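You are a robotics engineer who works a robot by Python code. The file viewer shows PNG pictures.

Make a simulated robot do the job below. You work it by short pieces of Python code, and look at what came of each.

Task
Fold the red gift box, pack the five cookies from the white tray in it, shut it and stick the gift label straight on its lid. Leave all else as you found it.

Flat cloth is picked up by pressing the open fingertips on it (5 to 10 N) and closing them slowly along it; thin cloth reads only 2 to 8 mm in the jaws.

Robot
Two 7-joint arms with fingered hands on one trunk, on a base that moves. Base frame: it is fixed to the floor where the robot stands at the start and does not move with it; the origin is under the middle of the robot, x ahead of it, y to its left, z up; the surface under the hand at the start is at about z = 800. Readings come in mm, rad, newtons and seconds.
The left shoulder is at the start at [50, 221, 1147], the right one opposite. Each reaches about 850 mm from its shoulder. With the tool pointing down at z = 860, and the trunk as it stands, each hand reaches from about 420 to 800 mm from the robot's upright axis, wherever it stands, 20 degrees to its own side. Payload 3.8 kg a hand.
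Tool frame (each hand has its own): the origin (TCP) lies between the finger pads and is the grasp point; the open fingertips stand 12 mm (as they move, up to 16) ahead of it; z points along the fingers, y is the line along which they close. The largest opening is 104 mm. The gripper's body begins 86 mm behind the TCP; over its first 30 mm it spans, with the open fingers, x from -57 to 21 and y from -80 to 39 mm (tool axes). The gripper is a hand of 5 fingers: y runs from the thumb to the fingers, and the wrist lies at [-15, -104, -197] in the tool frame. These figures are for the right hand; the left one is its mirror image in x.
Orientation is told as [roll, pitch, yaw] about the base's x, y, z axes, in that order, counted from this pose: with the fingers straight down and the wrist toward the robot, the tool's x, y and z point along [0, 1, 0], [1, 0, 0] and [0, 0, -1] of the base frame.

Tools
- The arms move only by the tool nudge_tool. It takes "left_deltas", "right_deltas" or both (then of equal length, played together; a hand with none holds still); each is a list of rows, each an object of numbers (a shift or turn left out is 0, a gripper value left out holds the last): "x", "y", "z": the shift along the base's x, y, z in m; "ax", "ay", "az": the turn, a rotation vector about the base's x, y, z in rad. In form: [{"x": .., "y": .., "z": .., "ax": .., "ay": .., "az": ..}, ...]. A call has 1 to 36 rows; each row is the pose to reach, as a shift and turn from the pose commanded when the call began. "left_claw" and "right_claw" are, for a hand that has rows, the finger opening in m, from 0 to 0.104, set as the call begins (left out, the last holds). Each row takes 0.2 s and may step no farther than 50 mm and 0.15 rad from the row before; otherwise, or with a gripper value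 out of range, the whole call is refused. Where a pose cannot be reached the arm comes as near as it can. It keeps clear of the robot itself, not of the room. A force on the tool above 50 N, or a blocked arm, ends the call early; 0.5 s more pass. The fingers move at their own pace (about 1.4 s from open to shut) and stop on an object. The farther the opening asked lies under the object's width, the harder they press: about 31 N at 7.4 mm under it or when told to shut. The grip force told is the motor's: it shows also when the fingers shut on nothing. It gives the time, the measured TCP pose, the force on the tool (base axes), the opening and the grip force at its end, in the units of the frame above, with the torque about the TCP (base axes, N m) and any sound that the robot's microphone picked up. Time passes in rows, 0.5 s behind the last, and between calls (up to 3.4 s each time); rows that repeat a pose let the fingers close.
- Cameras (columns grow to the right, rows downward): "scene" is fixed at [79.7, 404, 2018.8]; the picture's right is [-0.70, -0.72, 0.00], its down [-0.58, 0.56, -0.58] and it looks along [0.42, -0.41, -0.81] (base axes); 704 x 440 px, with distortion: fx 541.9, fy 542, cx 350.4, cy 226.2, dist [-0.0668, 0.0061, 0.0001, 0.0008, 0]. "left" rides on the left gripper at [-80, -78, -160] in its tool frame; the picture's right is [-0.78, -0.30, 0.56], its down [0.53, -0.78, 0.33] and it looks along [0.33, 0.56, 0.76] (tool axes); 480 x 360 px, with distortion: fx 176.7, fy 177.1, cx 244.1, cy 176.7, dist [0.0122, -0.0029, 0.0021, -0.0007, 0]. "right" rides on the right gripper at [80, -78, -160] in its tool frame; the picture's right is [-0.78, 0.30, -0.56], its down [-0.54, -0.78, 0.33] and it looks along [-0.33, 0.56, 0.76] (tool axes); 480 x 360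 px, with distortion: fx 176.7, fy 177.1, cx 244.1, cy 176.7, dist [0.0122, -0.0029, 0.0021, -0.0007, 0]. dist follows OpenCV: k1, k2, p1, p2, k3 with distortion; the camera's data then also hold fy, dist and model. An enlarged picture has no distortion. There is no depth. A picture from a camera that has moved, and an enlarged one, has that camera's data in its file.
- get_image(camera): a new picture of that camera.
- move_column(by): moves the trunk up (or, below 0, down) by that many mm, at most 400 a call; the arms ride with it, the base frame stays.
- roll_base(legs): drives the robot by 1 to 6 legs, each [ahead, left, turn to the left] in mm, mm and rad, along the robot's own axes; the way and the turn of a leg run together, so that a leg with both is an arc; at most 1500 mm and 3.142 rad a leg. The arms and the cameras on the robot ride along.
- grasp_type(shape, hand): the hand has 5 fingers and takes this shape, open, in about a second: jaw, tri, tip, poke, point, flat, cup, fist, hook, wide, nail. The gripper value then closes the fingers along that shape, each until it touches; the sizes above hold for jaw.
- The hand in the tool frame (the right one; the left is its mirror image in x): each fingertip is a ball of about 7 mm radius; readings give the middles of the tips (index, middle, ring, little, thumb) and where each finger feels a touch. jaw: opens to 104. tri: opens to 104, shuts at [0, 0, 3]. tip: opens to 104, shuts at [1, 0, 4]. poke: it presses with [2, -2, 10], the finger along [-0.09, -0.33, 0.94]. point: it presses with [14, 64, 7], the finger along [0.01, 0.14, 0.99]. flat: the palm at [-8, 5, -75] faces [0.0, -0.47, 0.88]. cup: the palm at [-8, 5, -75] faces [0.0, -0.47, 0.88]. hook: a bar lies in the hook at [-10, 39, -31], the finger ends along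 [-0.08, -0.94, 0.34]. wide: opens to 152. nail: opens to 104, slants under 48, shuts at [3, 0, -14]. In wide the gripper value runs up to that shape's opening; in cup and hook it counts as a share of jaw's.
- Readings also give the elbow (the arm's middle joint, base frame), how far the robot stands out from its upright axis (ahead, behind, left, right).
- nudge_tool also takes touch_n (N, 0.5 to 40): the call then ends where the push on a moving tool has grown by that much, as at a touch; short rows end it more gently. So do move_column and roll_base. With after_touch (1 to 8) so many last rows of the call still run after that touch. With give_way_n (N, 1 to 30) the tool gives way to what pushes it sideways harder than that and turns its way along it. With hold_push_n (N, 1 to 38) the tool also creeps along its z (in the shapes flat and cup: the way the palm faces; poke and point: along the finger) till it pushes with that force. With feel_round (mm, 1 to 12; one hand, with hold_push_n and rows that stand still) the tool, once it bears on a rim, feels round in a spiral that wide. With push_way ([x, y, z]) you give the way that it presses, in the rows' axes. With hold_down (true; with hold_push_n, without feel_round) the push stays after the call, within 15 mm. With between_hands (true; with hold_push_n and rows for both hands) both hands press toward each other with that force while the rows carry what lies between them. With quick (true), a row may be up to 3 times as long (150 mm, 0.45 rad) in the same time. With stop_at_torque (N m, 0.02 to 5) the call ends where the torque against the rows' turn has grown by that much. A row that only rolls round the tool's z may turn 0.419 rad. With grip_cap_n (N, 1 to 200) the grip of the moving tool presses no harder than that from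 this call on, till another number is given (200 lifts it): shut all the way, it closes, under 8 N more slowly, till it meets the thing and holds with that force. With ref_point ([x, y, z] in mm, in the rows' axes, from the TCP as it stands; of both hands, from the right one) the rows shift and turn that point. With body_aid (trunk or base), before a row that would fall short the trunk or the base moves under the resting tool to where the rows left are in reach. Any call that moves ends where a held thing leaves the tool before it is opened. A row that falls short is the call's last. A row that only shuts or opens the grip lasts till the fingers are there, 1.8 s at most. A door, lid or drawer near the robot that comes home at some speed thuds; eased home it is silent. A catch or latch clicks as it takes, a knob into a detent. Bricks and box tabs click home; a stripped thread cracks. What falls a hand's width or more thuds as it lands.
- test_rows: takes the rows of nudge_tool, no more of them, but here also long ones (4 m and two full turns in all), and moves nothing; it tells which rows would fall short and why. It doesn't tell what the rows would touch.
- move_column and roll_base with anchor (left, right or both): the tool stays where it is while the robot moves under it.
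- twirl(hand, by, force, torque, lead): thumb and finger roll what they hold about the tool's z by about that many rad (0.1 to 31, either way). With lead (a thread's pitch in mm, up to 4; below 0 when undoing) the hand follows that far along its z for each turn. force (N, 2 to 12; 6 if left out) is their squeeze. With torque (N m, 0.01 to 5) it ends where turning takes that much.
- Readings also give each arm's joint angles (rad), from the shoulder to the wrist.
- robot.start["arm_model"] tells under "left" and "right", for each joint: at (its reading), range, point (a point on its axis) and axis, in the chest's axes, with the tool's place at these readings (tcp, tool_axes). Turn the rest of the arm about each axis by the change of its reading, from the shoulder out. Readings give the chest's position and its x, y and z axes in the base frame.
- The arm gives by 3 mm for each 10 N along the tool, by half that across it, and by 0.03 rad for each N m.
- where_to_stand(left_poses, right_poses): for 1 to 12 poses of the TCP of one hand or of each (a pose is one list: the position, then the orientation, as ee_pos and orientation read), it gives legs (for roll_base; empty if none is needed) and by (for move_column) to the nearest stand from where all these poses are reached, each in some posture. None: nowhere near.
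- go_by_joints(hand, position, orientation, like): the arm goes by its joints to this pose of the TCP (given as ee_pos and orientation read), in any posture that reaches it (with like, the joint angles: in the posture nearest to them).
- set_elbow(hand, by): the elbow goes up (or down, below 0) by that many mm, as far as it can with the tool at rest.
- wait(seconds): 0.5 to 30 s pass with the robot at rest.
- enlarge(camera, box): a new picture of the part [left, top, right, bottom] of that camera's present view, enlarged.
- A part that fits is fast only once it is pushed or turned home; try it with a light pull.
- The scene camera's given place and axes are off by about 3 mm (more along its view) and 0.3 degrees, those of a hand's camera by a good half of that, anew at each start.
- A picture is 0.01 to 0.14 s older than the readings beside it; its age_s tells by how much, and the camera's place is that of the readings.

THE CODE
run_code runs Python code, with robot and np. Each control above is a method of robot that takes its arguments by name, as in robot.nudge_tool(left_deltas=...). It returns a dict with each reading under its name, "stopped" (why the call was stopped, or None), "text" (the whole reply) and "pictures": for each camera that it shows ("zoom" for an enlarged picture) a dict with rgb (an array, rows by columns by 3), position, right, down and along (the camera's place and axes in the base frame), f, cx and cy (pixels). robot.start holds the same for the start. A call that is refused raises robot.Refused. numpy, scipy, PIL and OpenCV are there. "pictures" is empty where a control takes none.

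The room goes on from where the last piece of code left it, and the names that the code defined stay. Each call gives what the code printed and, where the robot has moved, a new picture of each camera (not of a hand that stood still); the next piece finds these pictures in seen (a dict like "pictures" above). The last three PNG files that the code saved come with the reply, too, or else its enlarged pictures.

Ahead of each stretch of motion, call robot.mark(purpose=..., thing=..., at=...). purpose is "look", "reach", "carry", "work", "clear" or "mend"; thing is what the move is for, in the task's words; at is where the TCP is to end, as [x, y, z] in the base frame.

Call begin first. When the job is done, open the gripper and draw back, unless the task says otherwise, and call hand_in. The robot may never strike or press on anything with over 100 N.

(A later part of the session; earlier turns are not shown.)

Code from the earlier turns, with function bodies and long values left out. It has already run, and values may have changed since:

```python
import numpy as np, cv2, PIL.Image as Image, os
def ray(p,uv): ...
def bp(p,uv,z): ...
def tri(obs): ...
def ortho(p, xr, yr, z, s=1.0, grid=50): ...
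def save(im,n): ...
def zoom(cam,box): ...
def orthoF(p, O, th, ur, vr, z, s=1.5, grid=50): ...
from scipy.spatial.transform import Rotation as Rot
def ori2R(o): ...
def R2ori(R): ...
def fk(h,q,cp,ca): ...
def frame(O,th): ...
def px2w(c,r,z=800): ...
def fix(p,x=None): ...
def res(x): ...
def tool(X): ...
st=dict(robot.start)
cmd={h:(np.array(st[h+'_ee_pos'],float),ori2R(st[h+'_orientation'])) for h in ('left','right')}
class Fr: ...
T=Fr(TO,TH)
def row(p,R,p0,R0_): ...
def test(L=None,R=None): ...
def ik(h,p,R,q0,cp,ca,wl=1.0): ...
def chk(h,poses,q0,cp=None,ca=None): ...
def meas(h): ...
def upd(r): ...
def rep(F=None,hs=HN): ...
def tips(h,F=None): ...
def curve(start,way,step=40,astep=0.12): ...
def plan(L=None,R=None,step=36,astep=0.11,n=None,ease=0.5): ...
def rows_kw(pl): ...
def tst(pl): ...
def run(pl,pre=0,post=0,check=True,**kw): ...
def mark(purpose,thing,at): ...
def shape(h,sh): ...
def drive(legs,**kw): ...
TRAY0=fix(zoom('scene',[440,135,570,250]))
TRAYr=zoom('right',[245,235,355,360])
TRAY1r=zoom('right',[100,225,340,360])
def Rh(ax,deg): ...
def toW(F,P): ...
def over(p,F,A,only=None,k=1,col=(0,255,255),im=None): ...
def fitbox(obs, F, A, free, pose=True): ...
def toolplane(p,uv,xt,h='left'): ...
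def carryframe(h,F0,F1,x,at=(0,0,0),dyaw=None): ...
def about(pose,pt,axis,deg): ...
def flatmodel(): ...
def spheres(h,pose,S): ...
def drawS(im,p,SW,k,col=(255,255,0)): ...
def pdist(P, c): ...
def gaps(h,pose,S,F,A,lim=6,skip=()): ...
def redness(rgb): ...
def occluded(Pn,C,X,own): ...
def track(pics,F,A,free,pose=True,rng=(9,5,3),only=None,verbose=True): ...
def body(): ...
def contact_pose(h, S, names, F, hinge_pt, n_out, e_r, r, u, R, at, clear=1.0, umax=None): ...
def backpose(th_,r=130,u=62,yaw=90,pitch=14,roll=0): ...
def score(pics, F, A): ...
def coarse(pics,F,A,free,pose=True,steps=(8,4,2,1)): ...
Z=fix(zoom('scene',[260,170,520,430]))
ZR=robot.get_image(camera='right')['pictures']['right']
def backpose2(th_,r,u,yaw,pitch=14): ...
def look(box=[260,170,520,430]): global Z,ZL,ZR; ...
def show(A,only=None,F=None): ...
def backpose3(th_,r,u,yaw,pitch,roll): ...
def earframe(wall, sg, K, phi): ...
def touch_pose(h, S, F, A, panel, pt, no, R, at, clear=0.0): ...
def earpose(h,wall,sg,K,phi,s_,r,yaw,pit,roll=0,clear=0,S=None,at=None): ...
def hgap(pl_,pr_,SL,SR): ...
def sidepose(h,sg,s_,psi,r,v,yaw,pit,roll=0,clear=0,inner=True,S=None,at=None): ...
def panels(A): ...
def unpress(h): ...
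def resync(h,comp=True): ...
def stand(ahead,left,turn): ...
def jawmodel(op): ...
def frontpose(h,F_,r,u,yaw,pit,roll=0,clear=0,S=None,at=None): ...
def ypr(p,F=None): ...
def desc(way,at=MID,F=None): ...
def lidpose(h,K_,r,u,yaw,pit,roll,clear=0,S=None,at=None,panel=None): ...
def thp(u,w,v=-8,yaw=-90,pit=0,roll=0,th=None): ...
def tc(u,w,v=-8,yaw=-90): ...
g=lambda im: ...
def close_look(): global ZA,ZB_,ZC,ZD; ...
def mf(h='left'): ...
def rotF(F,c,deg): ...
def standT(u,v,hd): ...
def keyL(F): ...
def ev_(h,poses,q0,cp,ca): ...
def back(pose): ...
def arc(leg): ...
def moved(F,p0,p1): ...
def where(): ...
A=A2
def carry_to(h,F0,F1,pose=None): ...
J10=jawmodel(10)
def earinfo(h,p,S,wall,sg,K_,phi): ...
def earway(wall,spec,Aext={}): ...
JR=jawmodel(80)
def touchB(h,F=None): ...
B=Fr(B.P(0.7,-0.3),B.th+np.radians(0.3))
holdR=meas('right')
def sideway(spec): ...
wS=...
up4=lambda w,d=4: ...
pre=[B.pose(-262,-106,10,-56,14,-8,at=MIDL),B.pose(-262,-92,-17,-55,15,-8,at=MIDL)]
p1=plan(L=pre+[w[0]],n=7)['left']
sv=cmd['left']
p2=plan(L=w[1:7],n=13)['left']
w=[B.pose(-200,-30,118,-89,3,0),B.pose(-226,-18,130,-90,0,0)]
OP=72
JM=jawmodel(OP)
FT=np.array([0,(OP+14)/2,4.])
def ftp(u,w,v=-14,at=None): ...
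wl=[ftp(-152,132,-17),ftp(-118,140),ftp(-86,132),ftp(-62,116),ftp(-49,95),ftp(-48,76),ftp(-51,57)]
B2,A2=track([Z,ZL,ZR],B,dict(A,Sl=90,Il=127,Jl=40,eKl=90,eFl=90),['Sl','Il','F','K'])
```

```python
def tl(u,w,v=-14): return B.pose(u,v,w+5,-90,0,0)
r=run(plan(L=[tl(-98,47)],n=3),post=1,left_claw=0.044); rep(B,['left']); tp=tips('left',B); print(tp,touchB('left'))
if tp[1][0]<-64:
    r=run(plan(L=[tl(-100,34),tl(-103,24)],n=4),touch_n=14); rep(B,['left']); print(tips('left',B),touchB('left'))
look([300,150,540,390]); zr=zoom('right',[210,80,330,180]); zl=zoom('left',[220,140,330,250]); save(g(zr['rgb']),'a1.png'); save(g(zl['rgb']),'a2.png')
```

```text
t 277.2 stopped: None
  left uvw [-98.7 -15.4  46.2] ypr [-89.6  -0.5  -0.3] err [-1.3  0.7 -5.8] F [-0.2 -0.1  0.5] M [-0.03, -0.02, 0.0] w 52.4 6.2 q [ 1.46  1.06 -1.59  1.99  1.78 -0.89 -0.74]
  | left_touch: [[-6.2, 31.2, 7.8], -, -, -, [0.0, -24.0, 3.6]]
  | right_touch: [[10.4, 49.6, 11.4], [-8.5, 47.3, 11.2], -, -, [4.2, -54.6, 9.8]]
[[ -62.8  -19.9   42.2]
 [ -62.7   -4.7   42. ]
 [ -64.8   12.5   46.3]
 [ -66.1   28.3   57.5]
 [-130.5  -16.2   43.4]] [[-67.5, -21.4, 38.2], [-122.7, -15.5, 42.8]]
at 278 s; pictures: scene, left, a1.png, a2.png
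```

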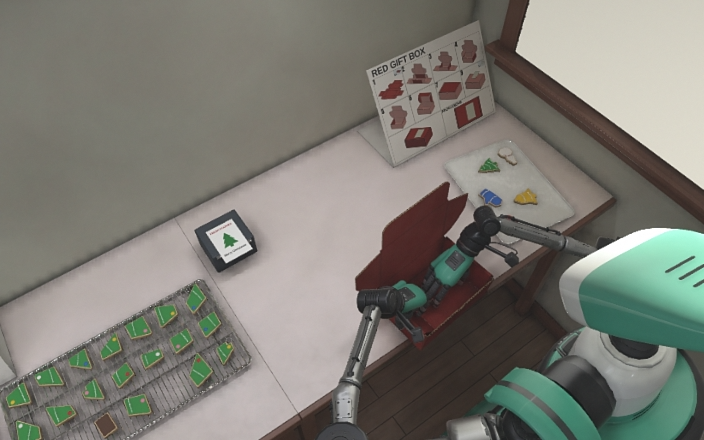

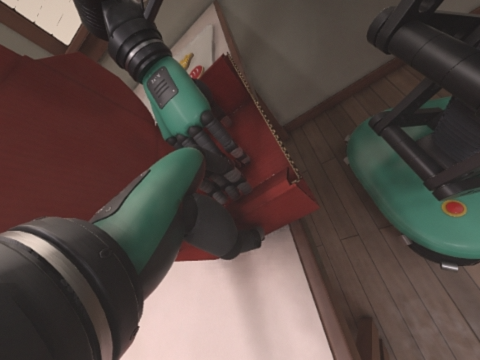

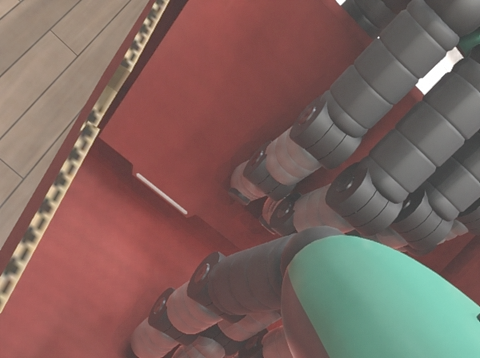

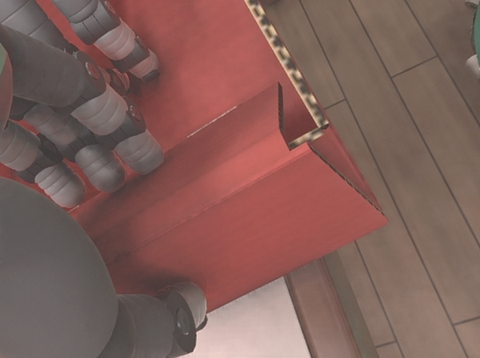

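```python
r=run(plan(L=[tl(-100,40),tl(-103,31),tl(-106,24)],n=5),touch_n=14); rep(B,['left']); print(tips('left',B),touchB('left'))
zr=zoom('right',[210,80,330,180]); zl=zoom('left',[220,140,330,250]); save(g(zr['rgb']),'a1.png'); save(g(zl['rgb']),'a2.png')
```

```text
t 280.0 stopped: stopped in row 5 (left hand): the held thing left the tool; the commanded pose is now the measured one
  left uvw [-106.6  -16.6   24.2] ypr [-89.6  -0.5  -0.3] err [0. 0. 0.] F [1.6 0.2 0.4] M [-0.04, 0.02, -0.01] w 43.7 0.0 q [ 1.41  1.07 -1.6   1.97  1.77 -0.86 -0.78]
  | left_touch: [[-6.3, 24.4, 7.0], [11.5, 25.0, 7.7], -, -, -]
  | right_touch: [[10.1, 50.7, 10.6], [-8.0, 46.8, 11.2], -, -, [4.0, -54.0, 10.2]]
[[ -76.7  -22.3   19.9]
 [ -76.1   -5.4   19.8]
 [ -76.5   11.2   23.1]
 [ -74.6   25.8   35.2]
 [-136.5  -16.5   21.3]] [[-82.2, -22.7, 17.0], [-81.7, -4.9, 16.2]]
at 280 s; pictures: scene, left, a1.png, a2.png
```

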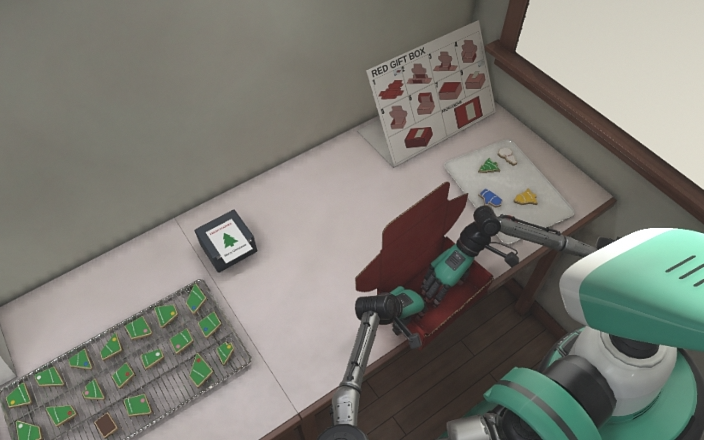

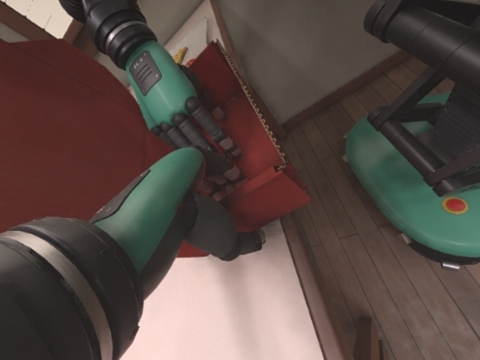

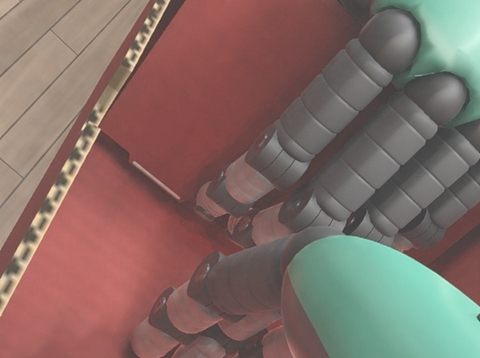

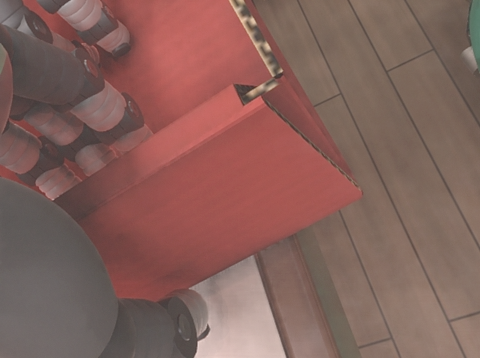

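```python
c=cmd['left']; tgt=(c[0]+B.V(-8,0,-2),c[1])
r=run(plan(L=[tgt],n=5),post=9,left_claw=0.0,grip_cap_n=16); rep(B,['left']); print(tips('left',B),touchB('left'))
zr=zoom('right',[210,80,330,180]); zl=zoom('left',[220,140,330,250]); save(g(zr['rgb']),'a1.png'); save(g(zl['rgb']),'a2.png')
```

```text
t 282.9 stopped: None
  left uvw [-115.9  -15.1   24. ] ypr [-89.6  -0.6  -0.3] err [1.5 1.2 1.8] F [-3.6 -0.9  0.1] M [0.04, -0.03, -0.02] w 27.5 16.1 q [ 1.4   1.09 -1.59  1.97  1.78 -0.86 -0.81]
  | left_mean force: [-0.05, 2.77, 0.0]
  | left_touch: [[-6.2, 19.1, 5.3], [11.0, 19.2, 5.3], [28.0, 17.9, 0.4], -, [-0.3, -8.1, 2.3]]
  | right_mean force: [-0.63, -0.98, 21.81]
  | right_touch: [[9.6, 49.7, 10.7], [-7.9, 45.9, 10.8], -, -, [4.4, -54.3, 10.2]]
[[ -92.   -20.6   20.8]
 [ -91.4   -4.    21.3]
 [ -92.    12.5   23.3]
 [ -93.2   27.4   35.1]
 [-128.3  -15.3   23. ]] [[-96.8, -21.2, 18.5], [-96.8, -4.0, 18.5], [-98.2, 13.0, 23.3], [-124.0, -15.5, 21.8]]
at 283 s; pictures: scene, left, a1.png, a2.png
```

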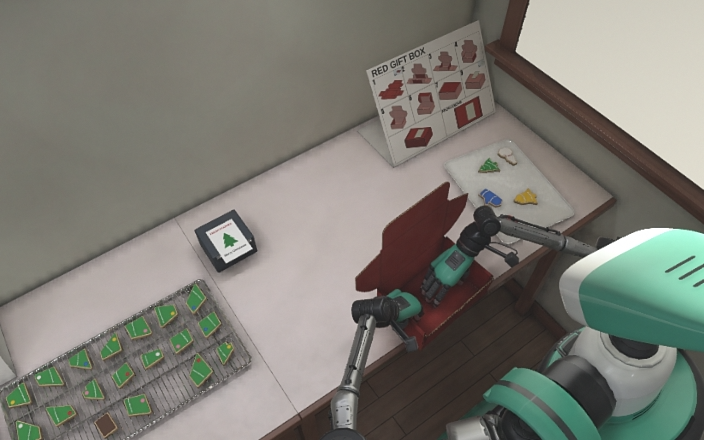

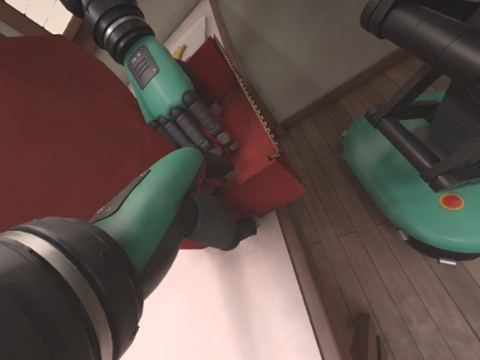

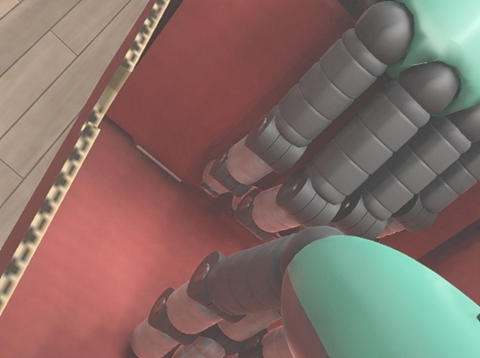

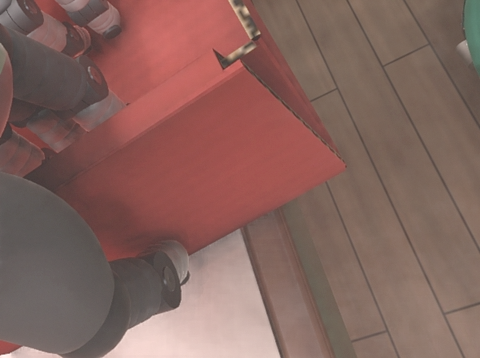

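```python
c=cmd['left']; piv=B.P(-124,-15,22)
def rotabout(pose,piv,axis,deg):
    Rr=Rot.from_rotvec(np.array(axis)*np.radians(deg)).as_matrix(); return (piv+Rr@(pose[0]-piv),Rr@pose[1])
tgt=rotabout(c,piv,B.ev,-7); print(ypr(tgt),B.inv(tgt[0]+tgt[1]@np.array([0,19,5.])),B.inv(c[0]+c[1]@np.array([0,19,5.])))
tgt=(tgt[0]+B.V(-3,0,-1),tgt[1])
r=run(plan(L=[tgt],n=3),post=7); rep(B,['left']); print(tips('left',B),touchB('left'))
zr=zoom('right',[210,80,330,180]); zl=zoom('left',[220,140,330,250]); save(g(zr['rgb']),'a1.png'); save(g(zl['rgb']),'a2.png')
```

```text
[-90.   7.  -0.] [-95.24911844 -16.46592841  20.54120151] [-95.64120596 -16.46592841  17.04822412]
t 285.1 stopped: None
  left uvw [-117.8  -15.5   23.8] ypr [-89.9   6.4  -0.2] err [1.  0.  1.5] F [-3.9 -1.1 -0.3] M [0.07, 0.01, -0.05] w 24.0 16.0 q [ 1.33  1.14 -1.55  1.95  1.94 -0.8  -1.  ]
  | left_mean force: [-1.94, 3.3, -0.2]
  | left_touch: [[-6.0, 16.4, 4.2], [10.9, 15.6, 4.5], [26.9, 15.5, -0.2], -, [-0.9, -5.5, 1.9]]
  | right_mean force: [-0.22, -0.84, 21.33]
  | right_touch: [[9.5, 49.7, 11.2], [-7.1, 46.1, 10.9], -, -, [3.8, -53.8, 9.8]]
[[ -96.4  -22.1   22.3]
 [ -95.9   -5.1   23.5]
 [ -96.1   11.3   26.4]
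 [ -98.1   26.3   38.2]
 [-128.2  -15.3   21. ]] [[-101.0, -21.5, 21.5], [-101.8, -4.6, 21.0], [-102.4, 11.4, 25.6], [-123.0, -16.4, 21.3]]
at 285 s; pictures: scene, left, a1.png, a2.png
```

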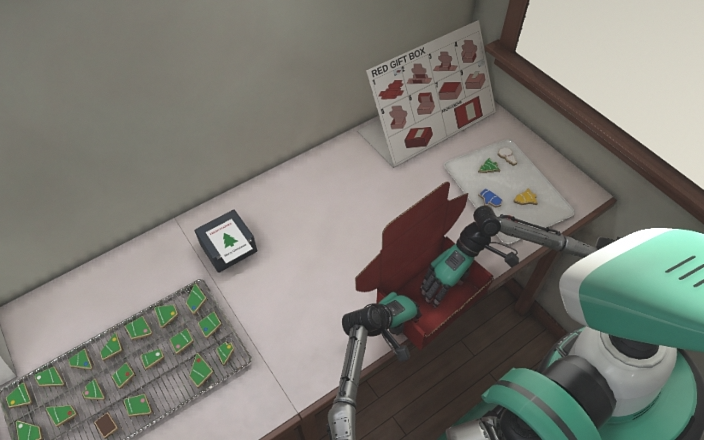

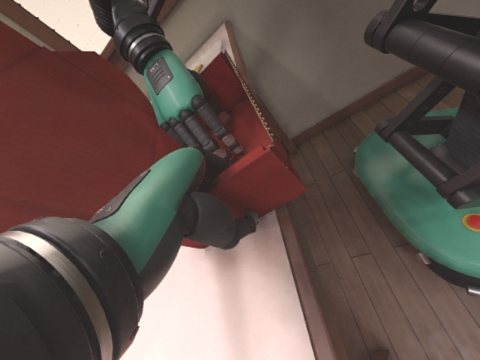

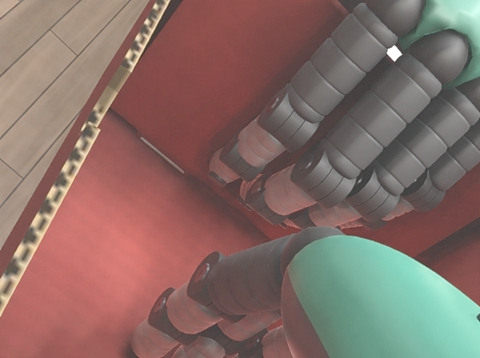

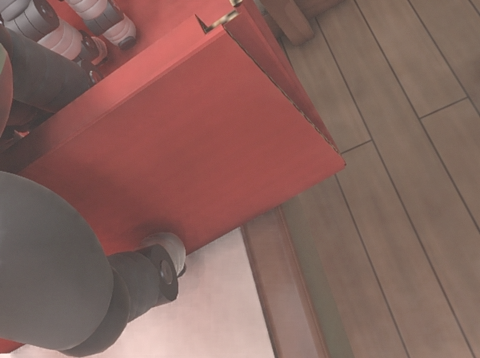

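```python
c=cmd['left']; tgt=rotabout(c,B.P(-123,-15,21),B.ev,-6); tgt=(tgt[0]+B.V(-4,0,0.5),tgt[1])
r=run(plan(L=[tgt],n=3),post=6,left_claw=0.0,grip_cap_n=24); rep(B,['left']); print(tips('left',B),touchB('left'))
zr=zoom('right',[210,80,330,180]); zl=zoom('left',[220,120,330,230]); save(g(zr['rgb']),'a1.png'); save(g(zl['rgb']),'a2.png')
```

```text
t 287.3 stopped: None
  left uvw [-121.3  -15.4   23. ] ypr [-90.5  11.5  -0.6] err [ 1.1 -0.6 -0.4] F [ 2.4  1.  -0.6] M [0.7, -0.06, -0.52] w 14.5 24.1 q [ 1.26  1.18 -1.5   1.92  2.08 -0.79 -1.16]
  | left_mean force: [0.39, -1.32, -0.12]
  | left_touch: [[-6.1, 9.1, 1.9], [10.0, 9.1, -0.1], [26.7, 9.6, -0.6], [48.5, 20.9, -59.6], [0.4, -0.6, 2.8]]
  | right_mean force: [-0.55, -0.32, 21.96]
  | right_touch: [[9.9, 49.7, 10.6], [-8.2, 45.6, 11.1], -, -, [3.8, -53.6, 9.7]]
[[-107.2  -21.8   23.8]
 [-107.4   -5.2   23.9]
 [-106.5   12.2   25.6]
 [-103.4   25.6   39.2]
 [-126.1  -15.6   20. ]] [[-112.0, -21.6, 23.0], [-112.3, -5.5, 24.8], [-111.7, 11.2, 25.2], [-112.1, 33.6, 85.1], [-121.3, -15.0, 20.1]]
at 287 s; pictures: scene, left, a1.png, a2.png
```

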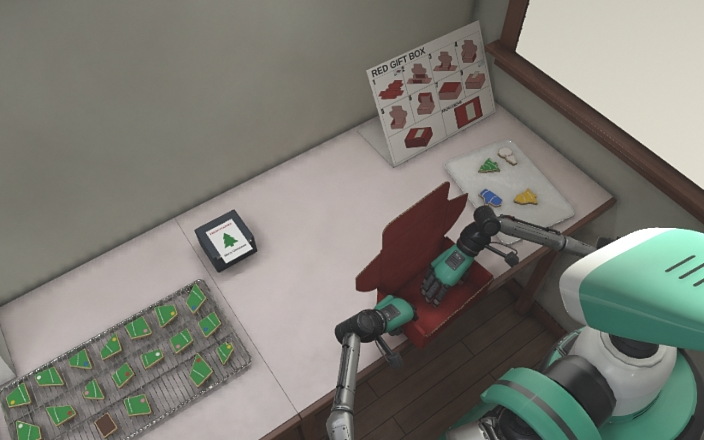

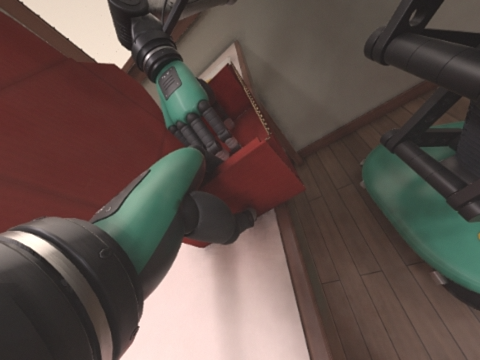

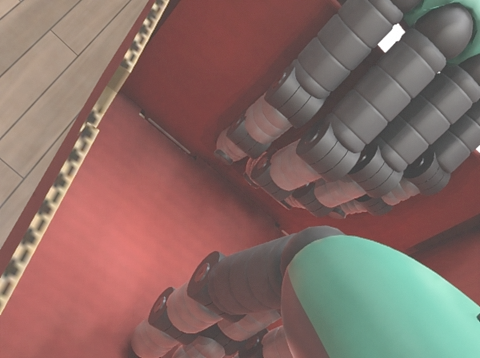

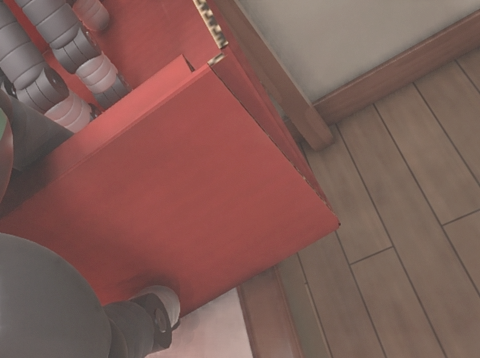

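```python
c=cmd['left']; t1=rotabout(c,B.P(-117,-15,22),B.ev,13); t1=(t1[0]+B.V(2,0,0),t1[1]); print(B.inv(t1[0]),ypr(t1))
r=run(plan(L=[t1],n=3),left_claw=0.0,grip_cap_n=16); rep(B,['left'])
if 'click' not in r['text']:
    c=cmd['left']; r=run(plan(L=[(c[0]+np.array([0,0,-13.]),c[1])],n=5,ease=0),touch_n=24); rep(B,['left'])
print(tips('left',B),touchB('left'))
zr=zoom('right',[210,80,330,180]); zl=zoom('left',[220,120,330,230]); save(g(zr['rgb']),'a1.png'); save(g(zl['rgb']),'a2.png')
```

```text
[-119.42671498  -16.56544481   24.44980288] [-90.  -0.  -0.]
t 288.4 stopped: None
  left uvw [-120.7  -15.7   24.9] ypr [-89.7  -0.4  -0.4] err [1.  1.2 0.5] F [-4.2  0.1 -0.5] M [0.01, 0.02, -0.01] w 11.7 16.6 q [ 1.38  1.11 -1.56  1.97  1.79 -0.88 -0.83]
  | left_touch: [[-5.7, 7.8, 3.3], [9.7, 8.6, 0.5], [27.2, 9.1, -1.4], -, [-0.3, -0.9, 1.3]]
  | right_touch: [[10.0, 50.5, 10.9], [-8.3, 46.5, 11.4], -, -, [4.1, -54.8, 10.7]]
t 289.7 stopped: None
  left uvw [-120.8  -14.8   21.2] ypr [-89.6  -0.1  -0.2] err [1.9 1.3 9.8] F [-7.6 -3.4 15.7] M [0.02, -0.02, -0.06] w 11.4 16.0 q [ 1.41  1.1  -1.61  1.96  1.8  -0.85 -0.84]
  | left_touch: [[-5.6, 8.8, 3.3], [11.3, 7.3, 1.8], [25.8, 8.1, -0.5], -, [-1.1, -0.6, 1.8]]
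  | right_touch: [[9.9, 50.6, 10.7], [-8.4, 46.7, 11.3], -, -, [3.2, -53.7, 10.2]]
  | heard: click, click
[[-108.2  -21.4   17.7]
 [-107.9   -4.9   18.8]
 [-107.1   12.4   22.2]
 [-103.2   27.5   34.6]
 [-126.7  -15.1   19.2]] [[-112.0, -20.3, 17.9], [-113.6, -3.4, 19.4], [-112.9, 11.1, 21.6], [-121.4, -15.9, 19.4]]
at 290 s; pictures: scene, left, a1.png, a2.png
```

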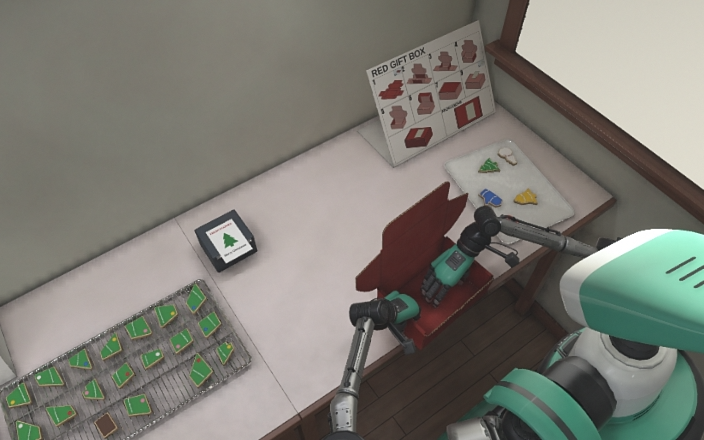

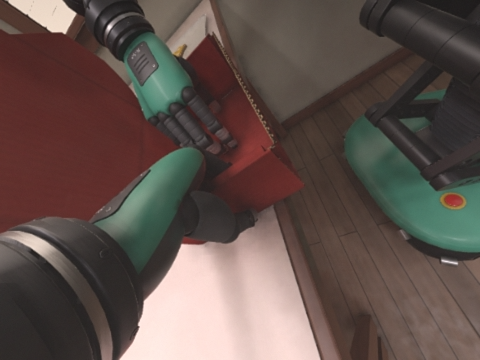

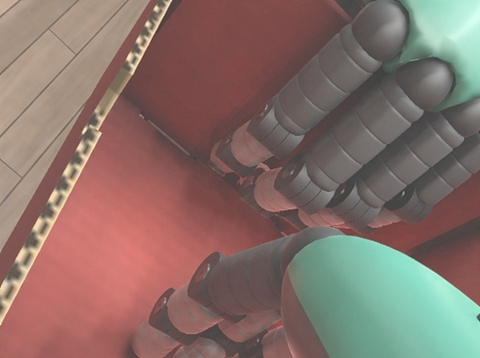

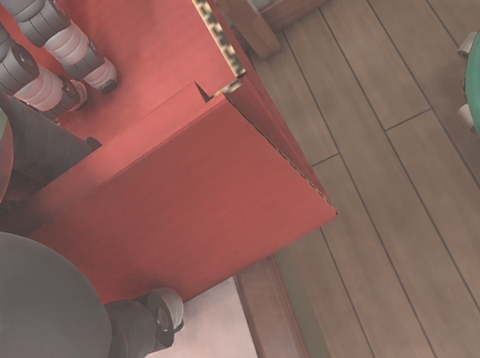

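```python
B=Fr(B.P(-1.5,0),B.th); A.update(Sl=90,Il=180,Jl=90,eKl=90,eFl=90,Sr=90,Ir=180,Jr=90,eKr=90,eFr=90,F=86,K=86)
resync('right'); resync('left'); cR=B.inv(cmd['right'][0]); print(cR,B.inv(cmd['left'][0]))
mL=meas('left'); Lfree=(mL[0]+B.V(1.5,0.5,1.0),cmd['left'][1])
wr=[B.pose(cR[0],cR[1],55,89,0,0),B.pose(cR[0]+4,cR[1]-4,112,88,0,0)]
mark('clear','red gift box',wr[-1][0])
pl=plan(R=wr,n=4); pl['left']=[cmd['left']]+[Lfree]*3
r=run(pl); rep(B)
Ft=Fr(T.P(225,92),T.th); tgt=carry_to('left',B,Ft); pL0=meas('left')
wr=[T.pose(330,35,135,70,0,0),T.pose(440,75,130,35,0,0),T.pose(505,100,110,10,0,0)]
pl=plan(L=[tgt],R=wr); n=len(pl['right']); print(n,tst(pl))
for i,(a,b) in enumerate(zip(pl['left'],pl['right'])):
    Fi=moved(B,cmd['left'],a); print(T.inv(b[0]).round(),gaps('right',b,jawmodel(80),Fi,A,lim=25),hgap(a,b,J10,jawmodel(80))[0])
```

```text
[ 37.52507712 -16.9216602    5.79931926] [-118.10023624  -14.14254277   16.55891591]
t 291.1 stopped: None
  left uvw [-116.5  -14.5   21.2] ypr [-89.6  -0.1  -0.5] err [-0.3 -1.3 -1. ] F [-1.2 -0.6  3.6] M [-0.01, -0.02, -0.05] w 11.2 16.0 q [ 1.41  1.1  -1.6   1.96  1.8  -0.86 -0.83]
  right uvw [ 43.3 -21.  108.8] ypr [88.4 -0.3  0.1] err [-0.2 -1.8 -3.2] F [-0.3  0.3  0. ] M [0.03, -0.04, 0.03] w 79.3 0.0 q [ 0.82  0.48 -0.65  1.95  1.3  -1.6  -0.6 ]
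  | left_touch: [[-6.7, 9.7, 3.6], [11.2, 10.7, 3.2], [26.7, 10.2, -0.4], -, [-1.1, 0.2, 1.8]]
16 every row is in reach
[242.  32. 116.] {'Sr': ('t0', 23.9), 'Ir': ('t0', 20.8)} 86.2
[260.  31. 122.] {'Sr': ('t0', 24.7)} 102.5
[280.  31. 127.] {} 121.3
[302.  32. 132.] {} 141.7
[325.  34. 135.] {} 162.5
[347.  39. 135.] {} 181.6
[368.  45. 134.] {} 200.6
[389.  53. 134.] {} 219.9
[409.  62. 132.] {} 239.2
[428.  70. 131.] {} 258.1
[446.  77. 129.] {} 276.2
[462.  83. 126.] {} 292.8
[476.  89. 122.] {} 307.4
[488.  93. 117.] {} 320.1
[498.  97. 113.] {} 330.5
[505. 100. 110.] {} 335.1
at 291 s; pictures: scene, right
```

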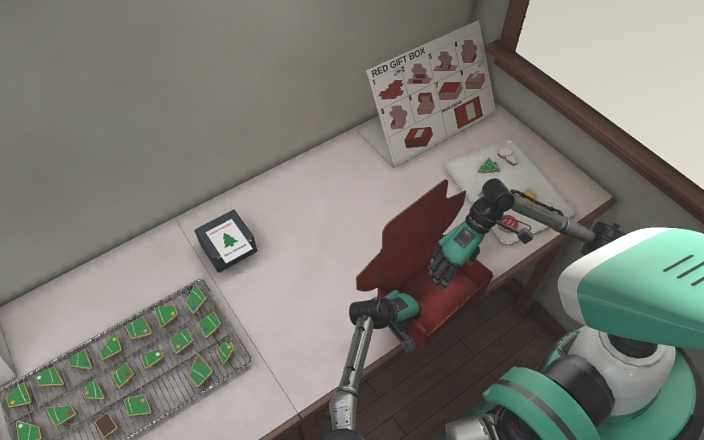

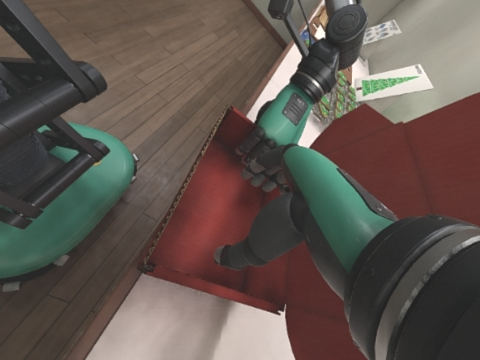

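```python
for n in ['TRAY0','TRAYr','TRAY1r']:
    p=globals()[n]; print(n,p['rgb'].shape,T.inv(p['position']).round(),p['f'])
save(TRAY0['rgb'],'a1.png'); save(TRAYr['rgb'],'a2.png'); save(TRAY1r['rgb'],'a3.png')
```

```text
TRAY0 (442, 704, 3) [-350. -363. 1219.] 2055.8
TRAYr (358, 480, 3) [151.  43. 365.] 517.8
TRAY1r (358, 480, 3) [464.  36. 290.] 356.2
at 291 s; pictures: a1.png, a2.png, a3.png
```

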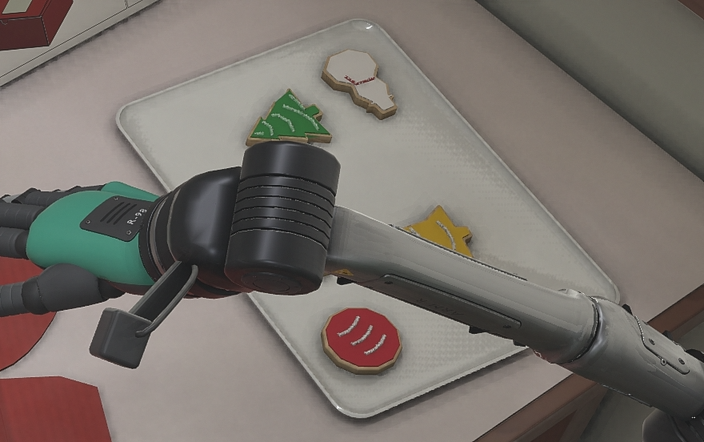

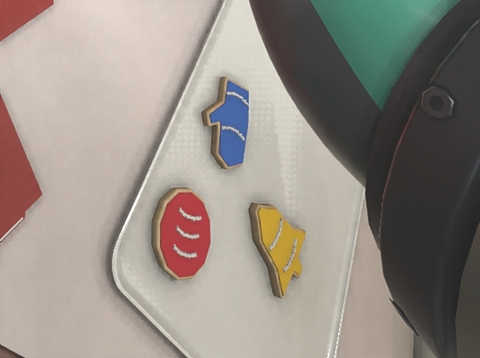

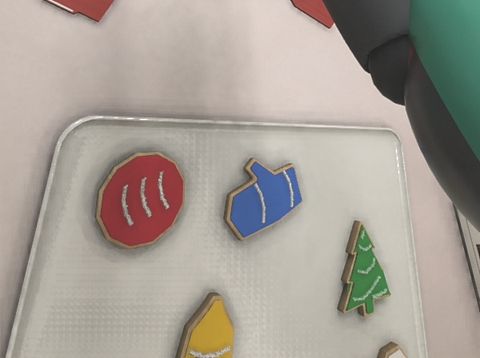

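```python
zt=fix(zoom('scene',[435,130,585,250]))
ims=[orthoF(p,T.P(0,0),T.th,(430,760),(20,370),814,s=1.6) for p in (TRAY0,TRAYr,TRAY1r,Z)]
save(np.vstack([np.hstack(ims[:2]),np.hstack(ims[2:])]),'a1.png')
# heights: red cookie's stripes and the mitten's thumb tip from two views
for n,obs in [('red mid stripe top end',[(TRAY0,(371,326)),(TRAY1r,(143,180))]),('red stripe other end',[(TRAY0,(353,344)),(TRAY1r,(150,215))]),('red stripe',[(TRAY0,(353,344)),(TRAY1r,(143,180))]),('red stripe',[(TRAY0,(371,326)),(TRAY1r,(150,215))])]:
    X,e=tri(obs); print(n,T.inv(X).round(1),e)
```

```text
red mid stripe top end [490.3  95.6  45.3] [0.0, 0.0]
red stripe other end [523.9 120.8 -33.4] [1.3, 1.3]
red stripe [494.  104.9   9.2] [0.6, 0.6]
red stripe [516.1 109.1   9.4] [0.6, 0.6]
at 291 s; pictures: a1.png
```

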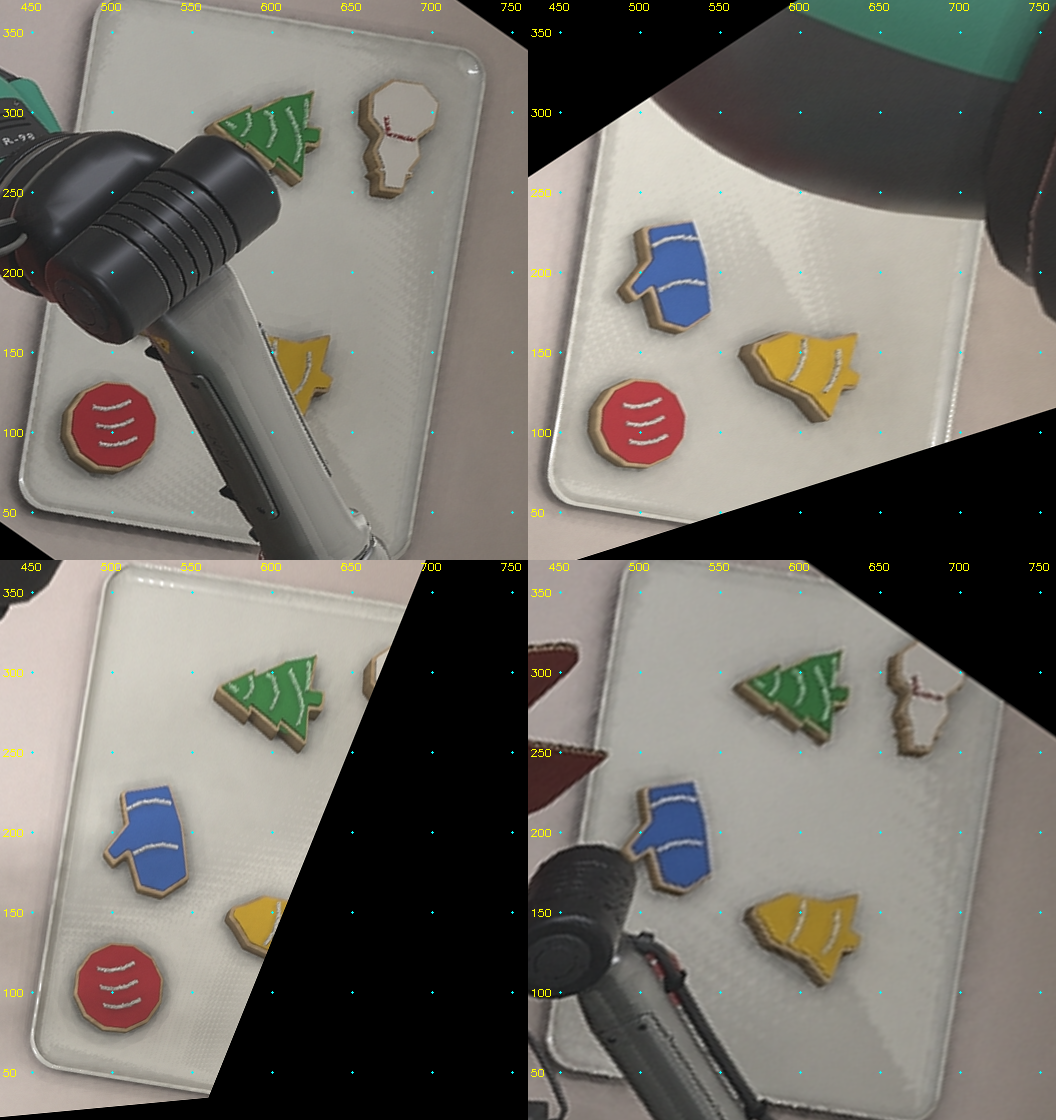

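```python
mark('reach','red round cookie',T.P(505,107,70))
shape('right','tri')
wr=[T.pose(330,35,135,70,0,0),T.pose(440,75,125,35,0,0),T.pose(505,105,70,5,0,0)]
pl=plan(L=[tgt],R=wr); n=len(pl['right']); pl['left']=plan(L=[tgt],n=8)['left']+[tgt]*(n-8)
r=run(pl,right_claw=0.068); B=moved(B,pL0,meas('left')); rep(T); print(st['right_fingertips'],st['stands out'])
look([340,110,600,370]); B2,A2=track([Z,ZL,ZR],B,A,['F','K','lid']); print(T.inv(B2.P(0,0)),np.degrees(B2.th-T.th))
zr=zoom('right',[120,60,400,330]); save(over(Z,B2,A2,k=1.5),'a1.png'); save(zr['rgb'],'a2.png'); save(orthoF(ZR,T.P(0,0),T.th,(430,760),(20,370),809,s=2.5),'a3.png')
```

```text
right tri [[8.4, 58.2, 3.0], [-9.4, 59.2, 4.1], [-25.3, -7.3, -52.3], [-35.9, -9.6, -57.3], [0.0, -60.2, 2.1]]
t 295.8 stopped: None
  left uvw [108.1  77.8  20.5] ypr [-89.5   0.1  -0.2] err [-0.  -0.9 -1.7] F [-0.9 -1.   2.8] M [-0.07, -0.02, 0.02] w 12.4 15.7 q [ 1.41  0.85 -1.55  1.69  1.88 -0.96 -0.97]
  right uvw [507.1 104.   66. ] ypr [ 5.  -0.5  0.4] err [-1.3 -2.  -4. ] F [ 0.8 -1.  -0.1] M [-0.04, -0.01, 0.04] w 67.5 0.2 q [ 0.16  0.89 -0.01  2.14  0.72 -1.34  0.42]
  | left_touch: [[-6.1, 9.7, 2.8], [10.9, 9.4, 2.2], [26.9, 8.2, -0.4], -, [0.3, 0.0, 1.9]]
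[[7.5, 41.0, 4.4], [-9.2, 42.0, 4.1], [-25.2, -7.1, -55.5], [-36.5, -7.7, -62.2], [-0.5, -41.7, 2.9]] [547.0, 384.0, 488.0, 526.0]
shift [1.7 5.3 3.1] {'F': 87.5, 'K': 85.2, 'lid': 3.1} n 275 med 0.85
[226.24472181  98.00383598   0.        ] 3.286467857126922
at 296 s; pictures: scene, right, left, a1.png, a2.png, a3.png
```

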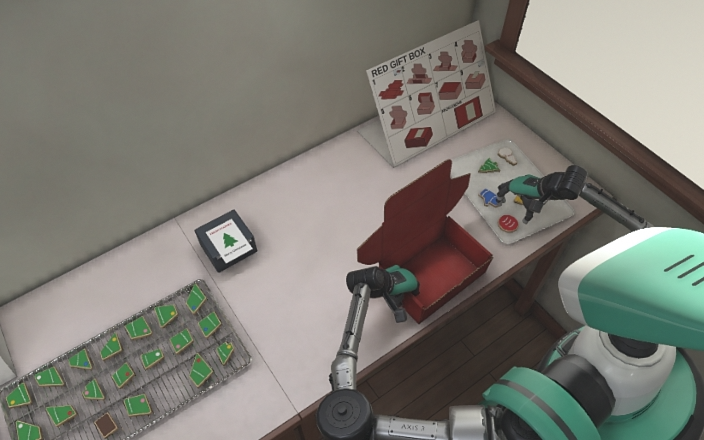

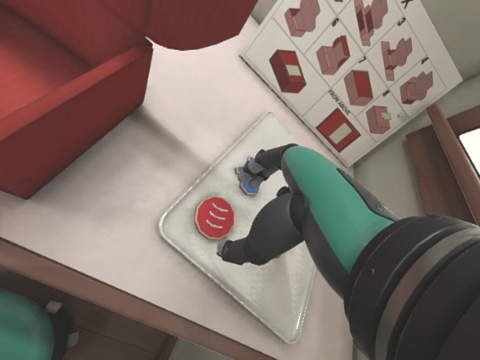

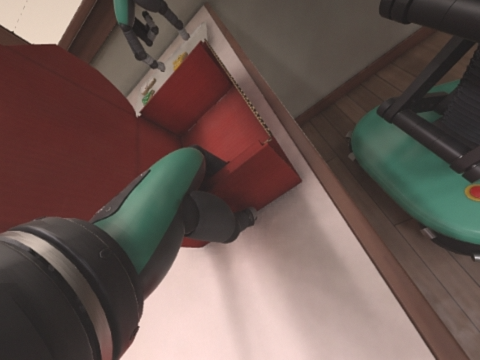

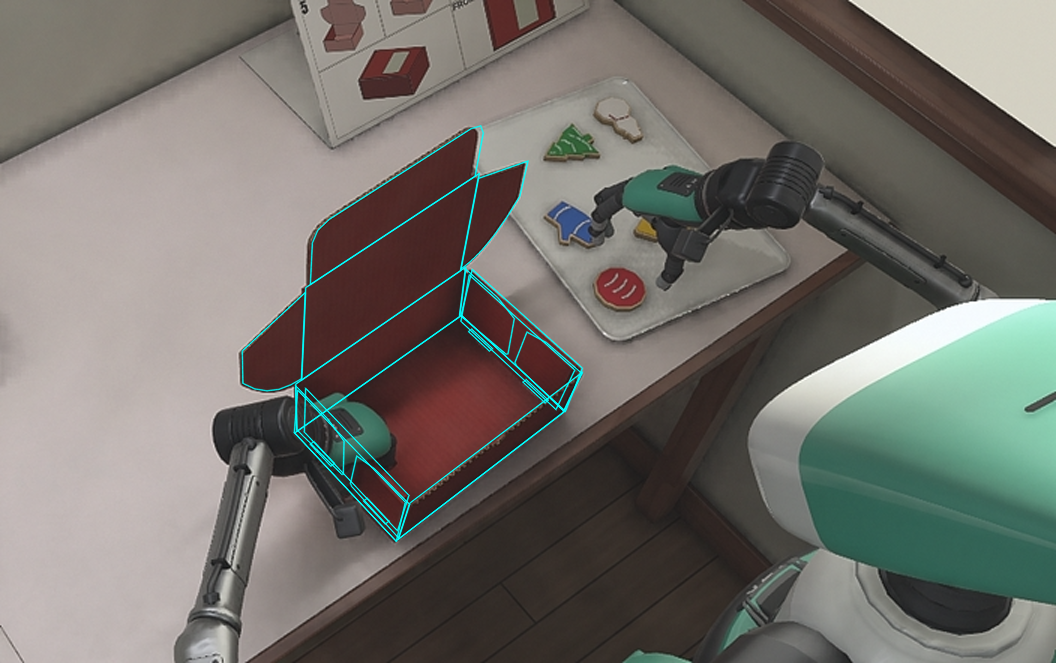

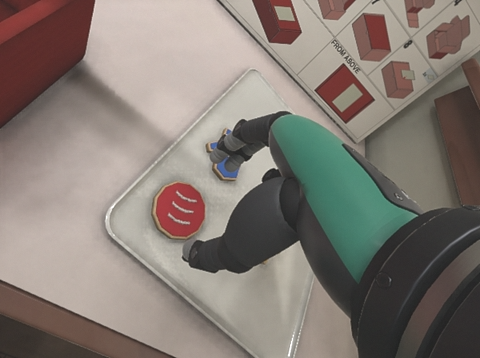

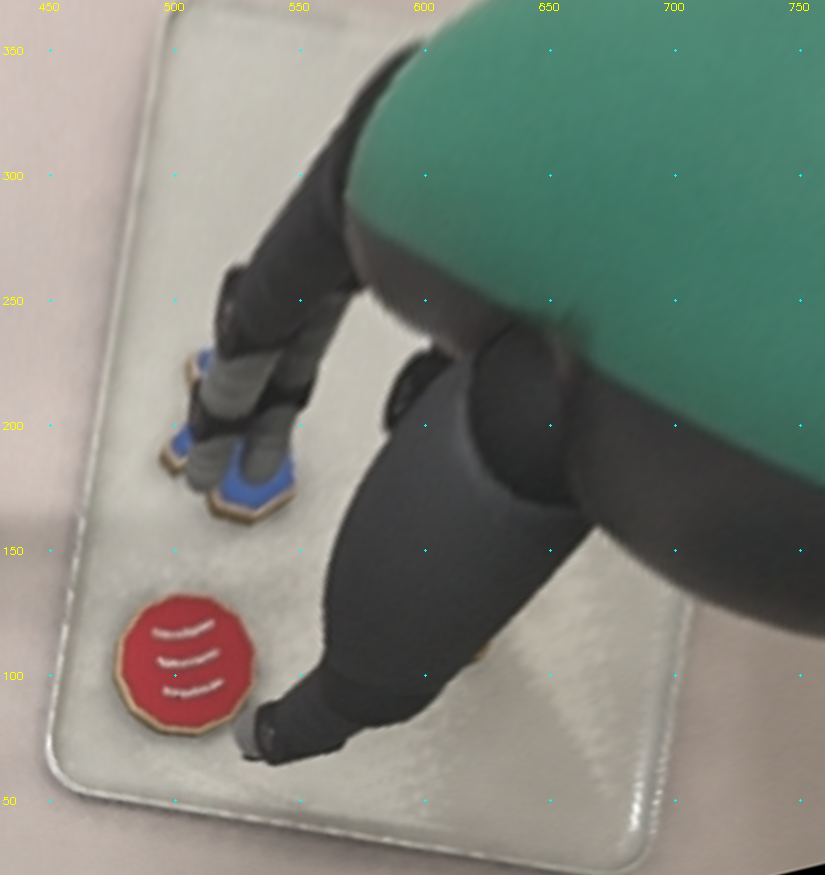

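```python
B=B2; A=A2; A.update(F=86,K=86,lid=2)
za=fix(zoom('scene',[470,135,530,180])); zb=fix(zoom('scene',[470,180,545,240]))
def oT(p,ur,vr,s=5,z=809): return orthoF(p,T.P(0,0),T.th,ur,vr,z,s=s,grid=10)
def oT(p,ur,vr,s=5,z=809):
    im=orthoF(p,T.P(0,0),T.th,ur,vr,z,s=s,grid=0)
    for u in range(int(np.ceil(ur[0]/10))*10,ur[1],10):
        if u%20==0: cv2.putText(im,str(u),(int((u-ur[0])*s)-12,10),0,0.35,(0,0,0),1)
        for v in range(int(np.ceil(vr[0]/10))*10,vr[1],10): cv2.circle(im,(int((u-ur[0])*s),int((vr[1]-v)*s)),1,(0,255,255),-1)
    for v in range(int(np.ceil(vr[0]/20))*20,vr[1],20): cv2.putText(im,str(v),(2,int((vr[1]-v)*s)+4),0,0.35,(0,0,0),1)
    return im
save(oT(za,(550,730),(235,340),5.5),'a1.png'); save(np.hstack([oT(TRAYr,(480,660),(95,240),4),oT(TRAY1r,(480,570),(95,240),4)]),'a2.png')
```

```text
at 296 s; pictures: a1.png, a2.png
```

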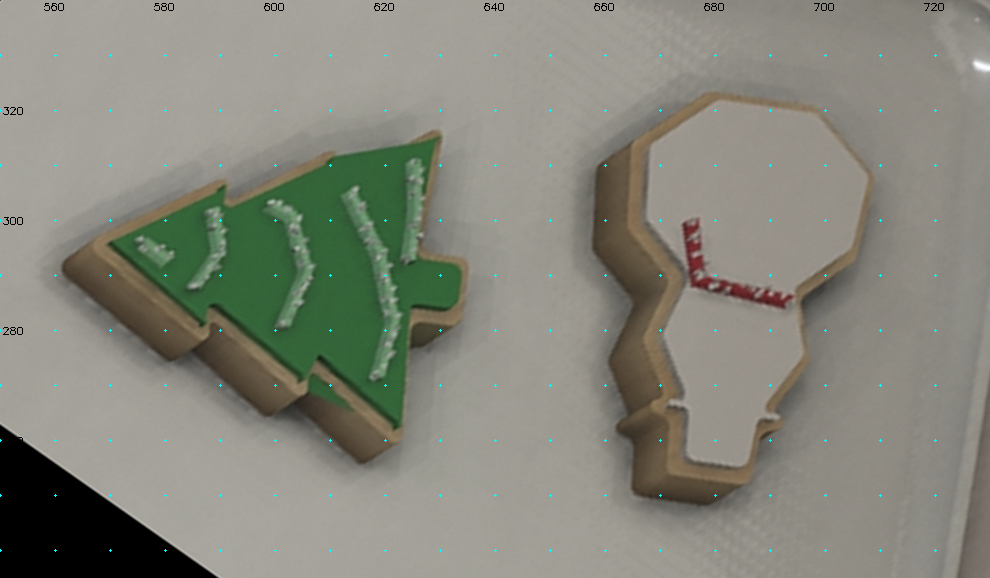

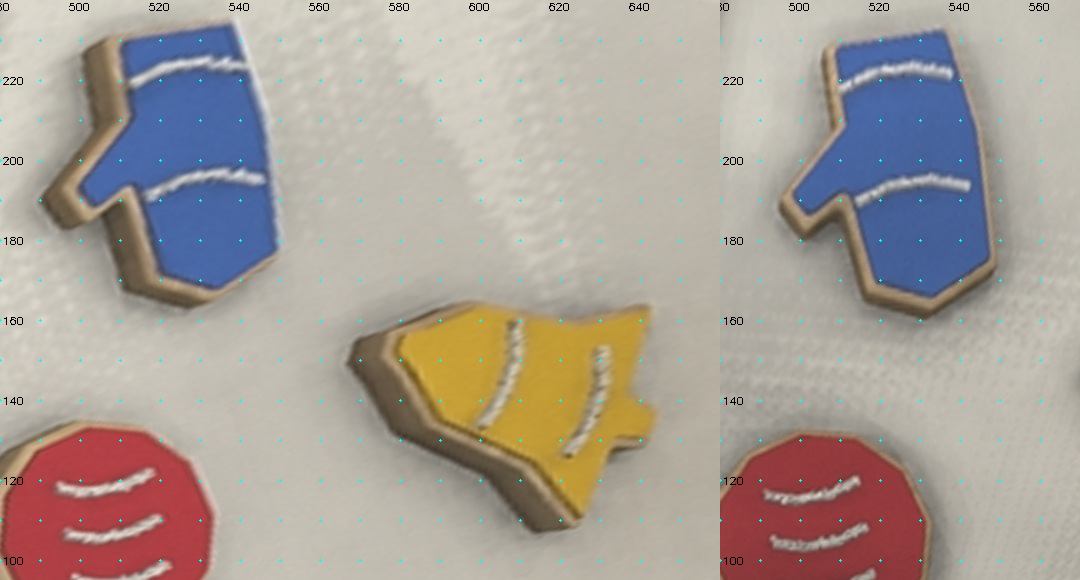

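```python
CK={'red':np.array([[505+27.5*np.cos(a),105.5+27.5*np.sin(a)] for a in np.arange(12)*np.pi/6]),
 'mitten':np.array([(507,229),(537,233),(544,210),(549,175),(532,163),(517,166),(511,189),(501,184),(495,191),(509,208)],float),
 'bell':np.array([(576,155),(597,165),(624,161),(642,164),(638,141),(644,138),(641,130),(632,130),(623,109),(611,123),(587,134),(576,149)],float),
 'tree':np.array([(567,295),(591,307),(592,304),(610,312),(630,316),(627,294),(635,293),(634,283),(625,282),(623,261),(607,272),(606,269),(588,281),(587,279)],float),
 'snowman':np.array([(666,314),(679,323),(699,321),(709,308),(706,293),(696,286),(697,276),(690,267),(692,263),(688,261),(687,253),(672,254),(671,264),(668,266),(672,269),(668,279),(672,290),(665,298)],float)}
GR={'red':(505,105.5,5,54),'mitten':(524,198,3,67),'bell':(604,146,-16,36),'tree':(613,290,-8,44),'snowman':(684,288,-6,69)}
def trimodel(op):
    S=[s for s in jawmodel(op) if s[0][0] not in 'rl' or s[0] in ('r4','l4','r3','l3')]
    S=[(n,c+np.array([2.,0,0]) if n[0] in 'im' and n[1] in '012' else c,r) for n,c,r in S]
    return S+[('r0',np.array([-25,-7,-54.]),8),('r2',np.array([-28,18,-36.]),11),('r1',np.array([-26,0,-38.]),10),('l0',np.array([-36,-8,-60.]),8),('l2',np.array([-45,15,-48.]),10.5)]
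def rot2(d): c,s=np.cos(np.radians(d)),np.sin(np.radians(d)); return np.array([[c,-s],[s,c]])
def dens(P,step=4): return np.vstack([a+(b-a)*np.linspace(0,1,max(1,int(np.linalg.norm(b-a)/step)),endpoint=False)[:,None] for a,b in zip(P,np.roll(P,-1,0))])
LOC={k:(CK[k]-GR[k][:2])@rot2(GR[k][2]) for k in CK}; LD={k:dens(LOC[k],5) for k in CK}
from matplotlib.path import Path as MPath
```

```text
Traceback (most recent call last):
  File "code145", line 14, in <module>
    from matplotlib.path import Path as MPath
ModuleNotFoundError: No module named 'matplotlib'
at 296 s; pictures: none, as the robot has not moved
```

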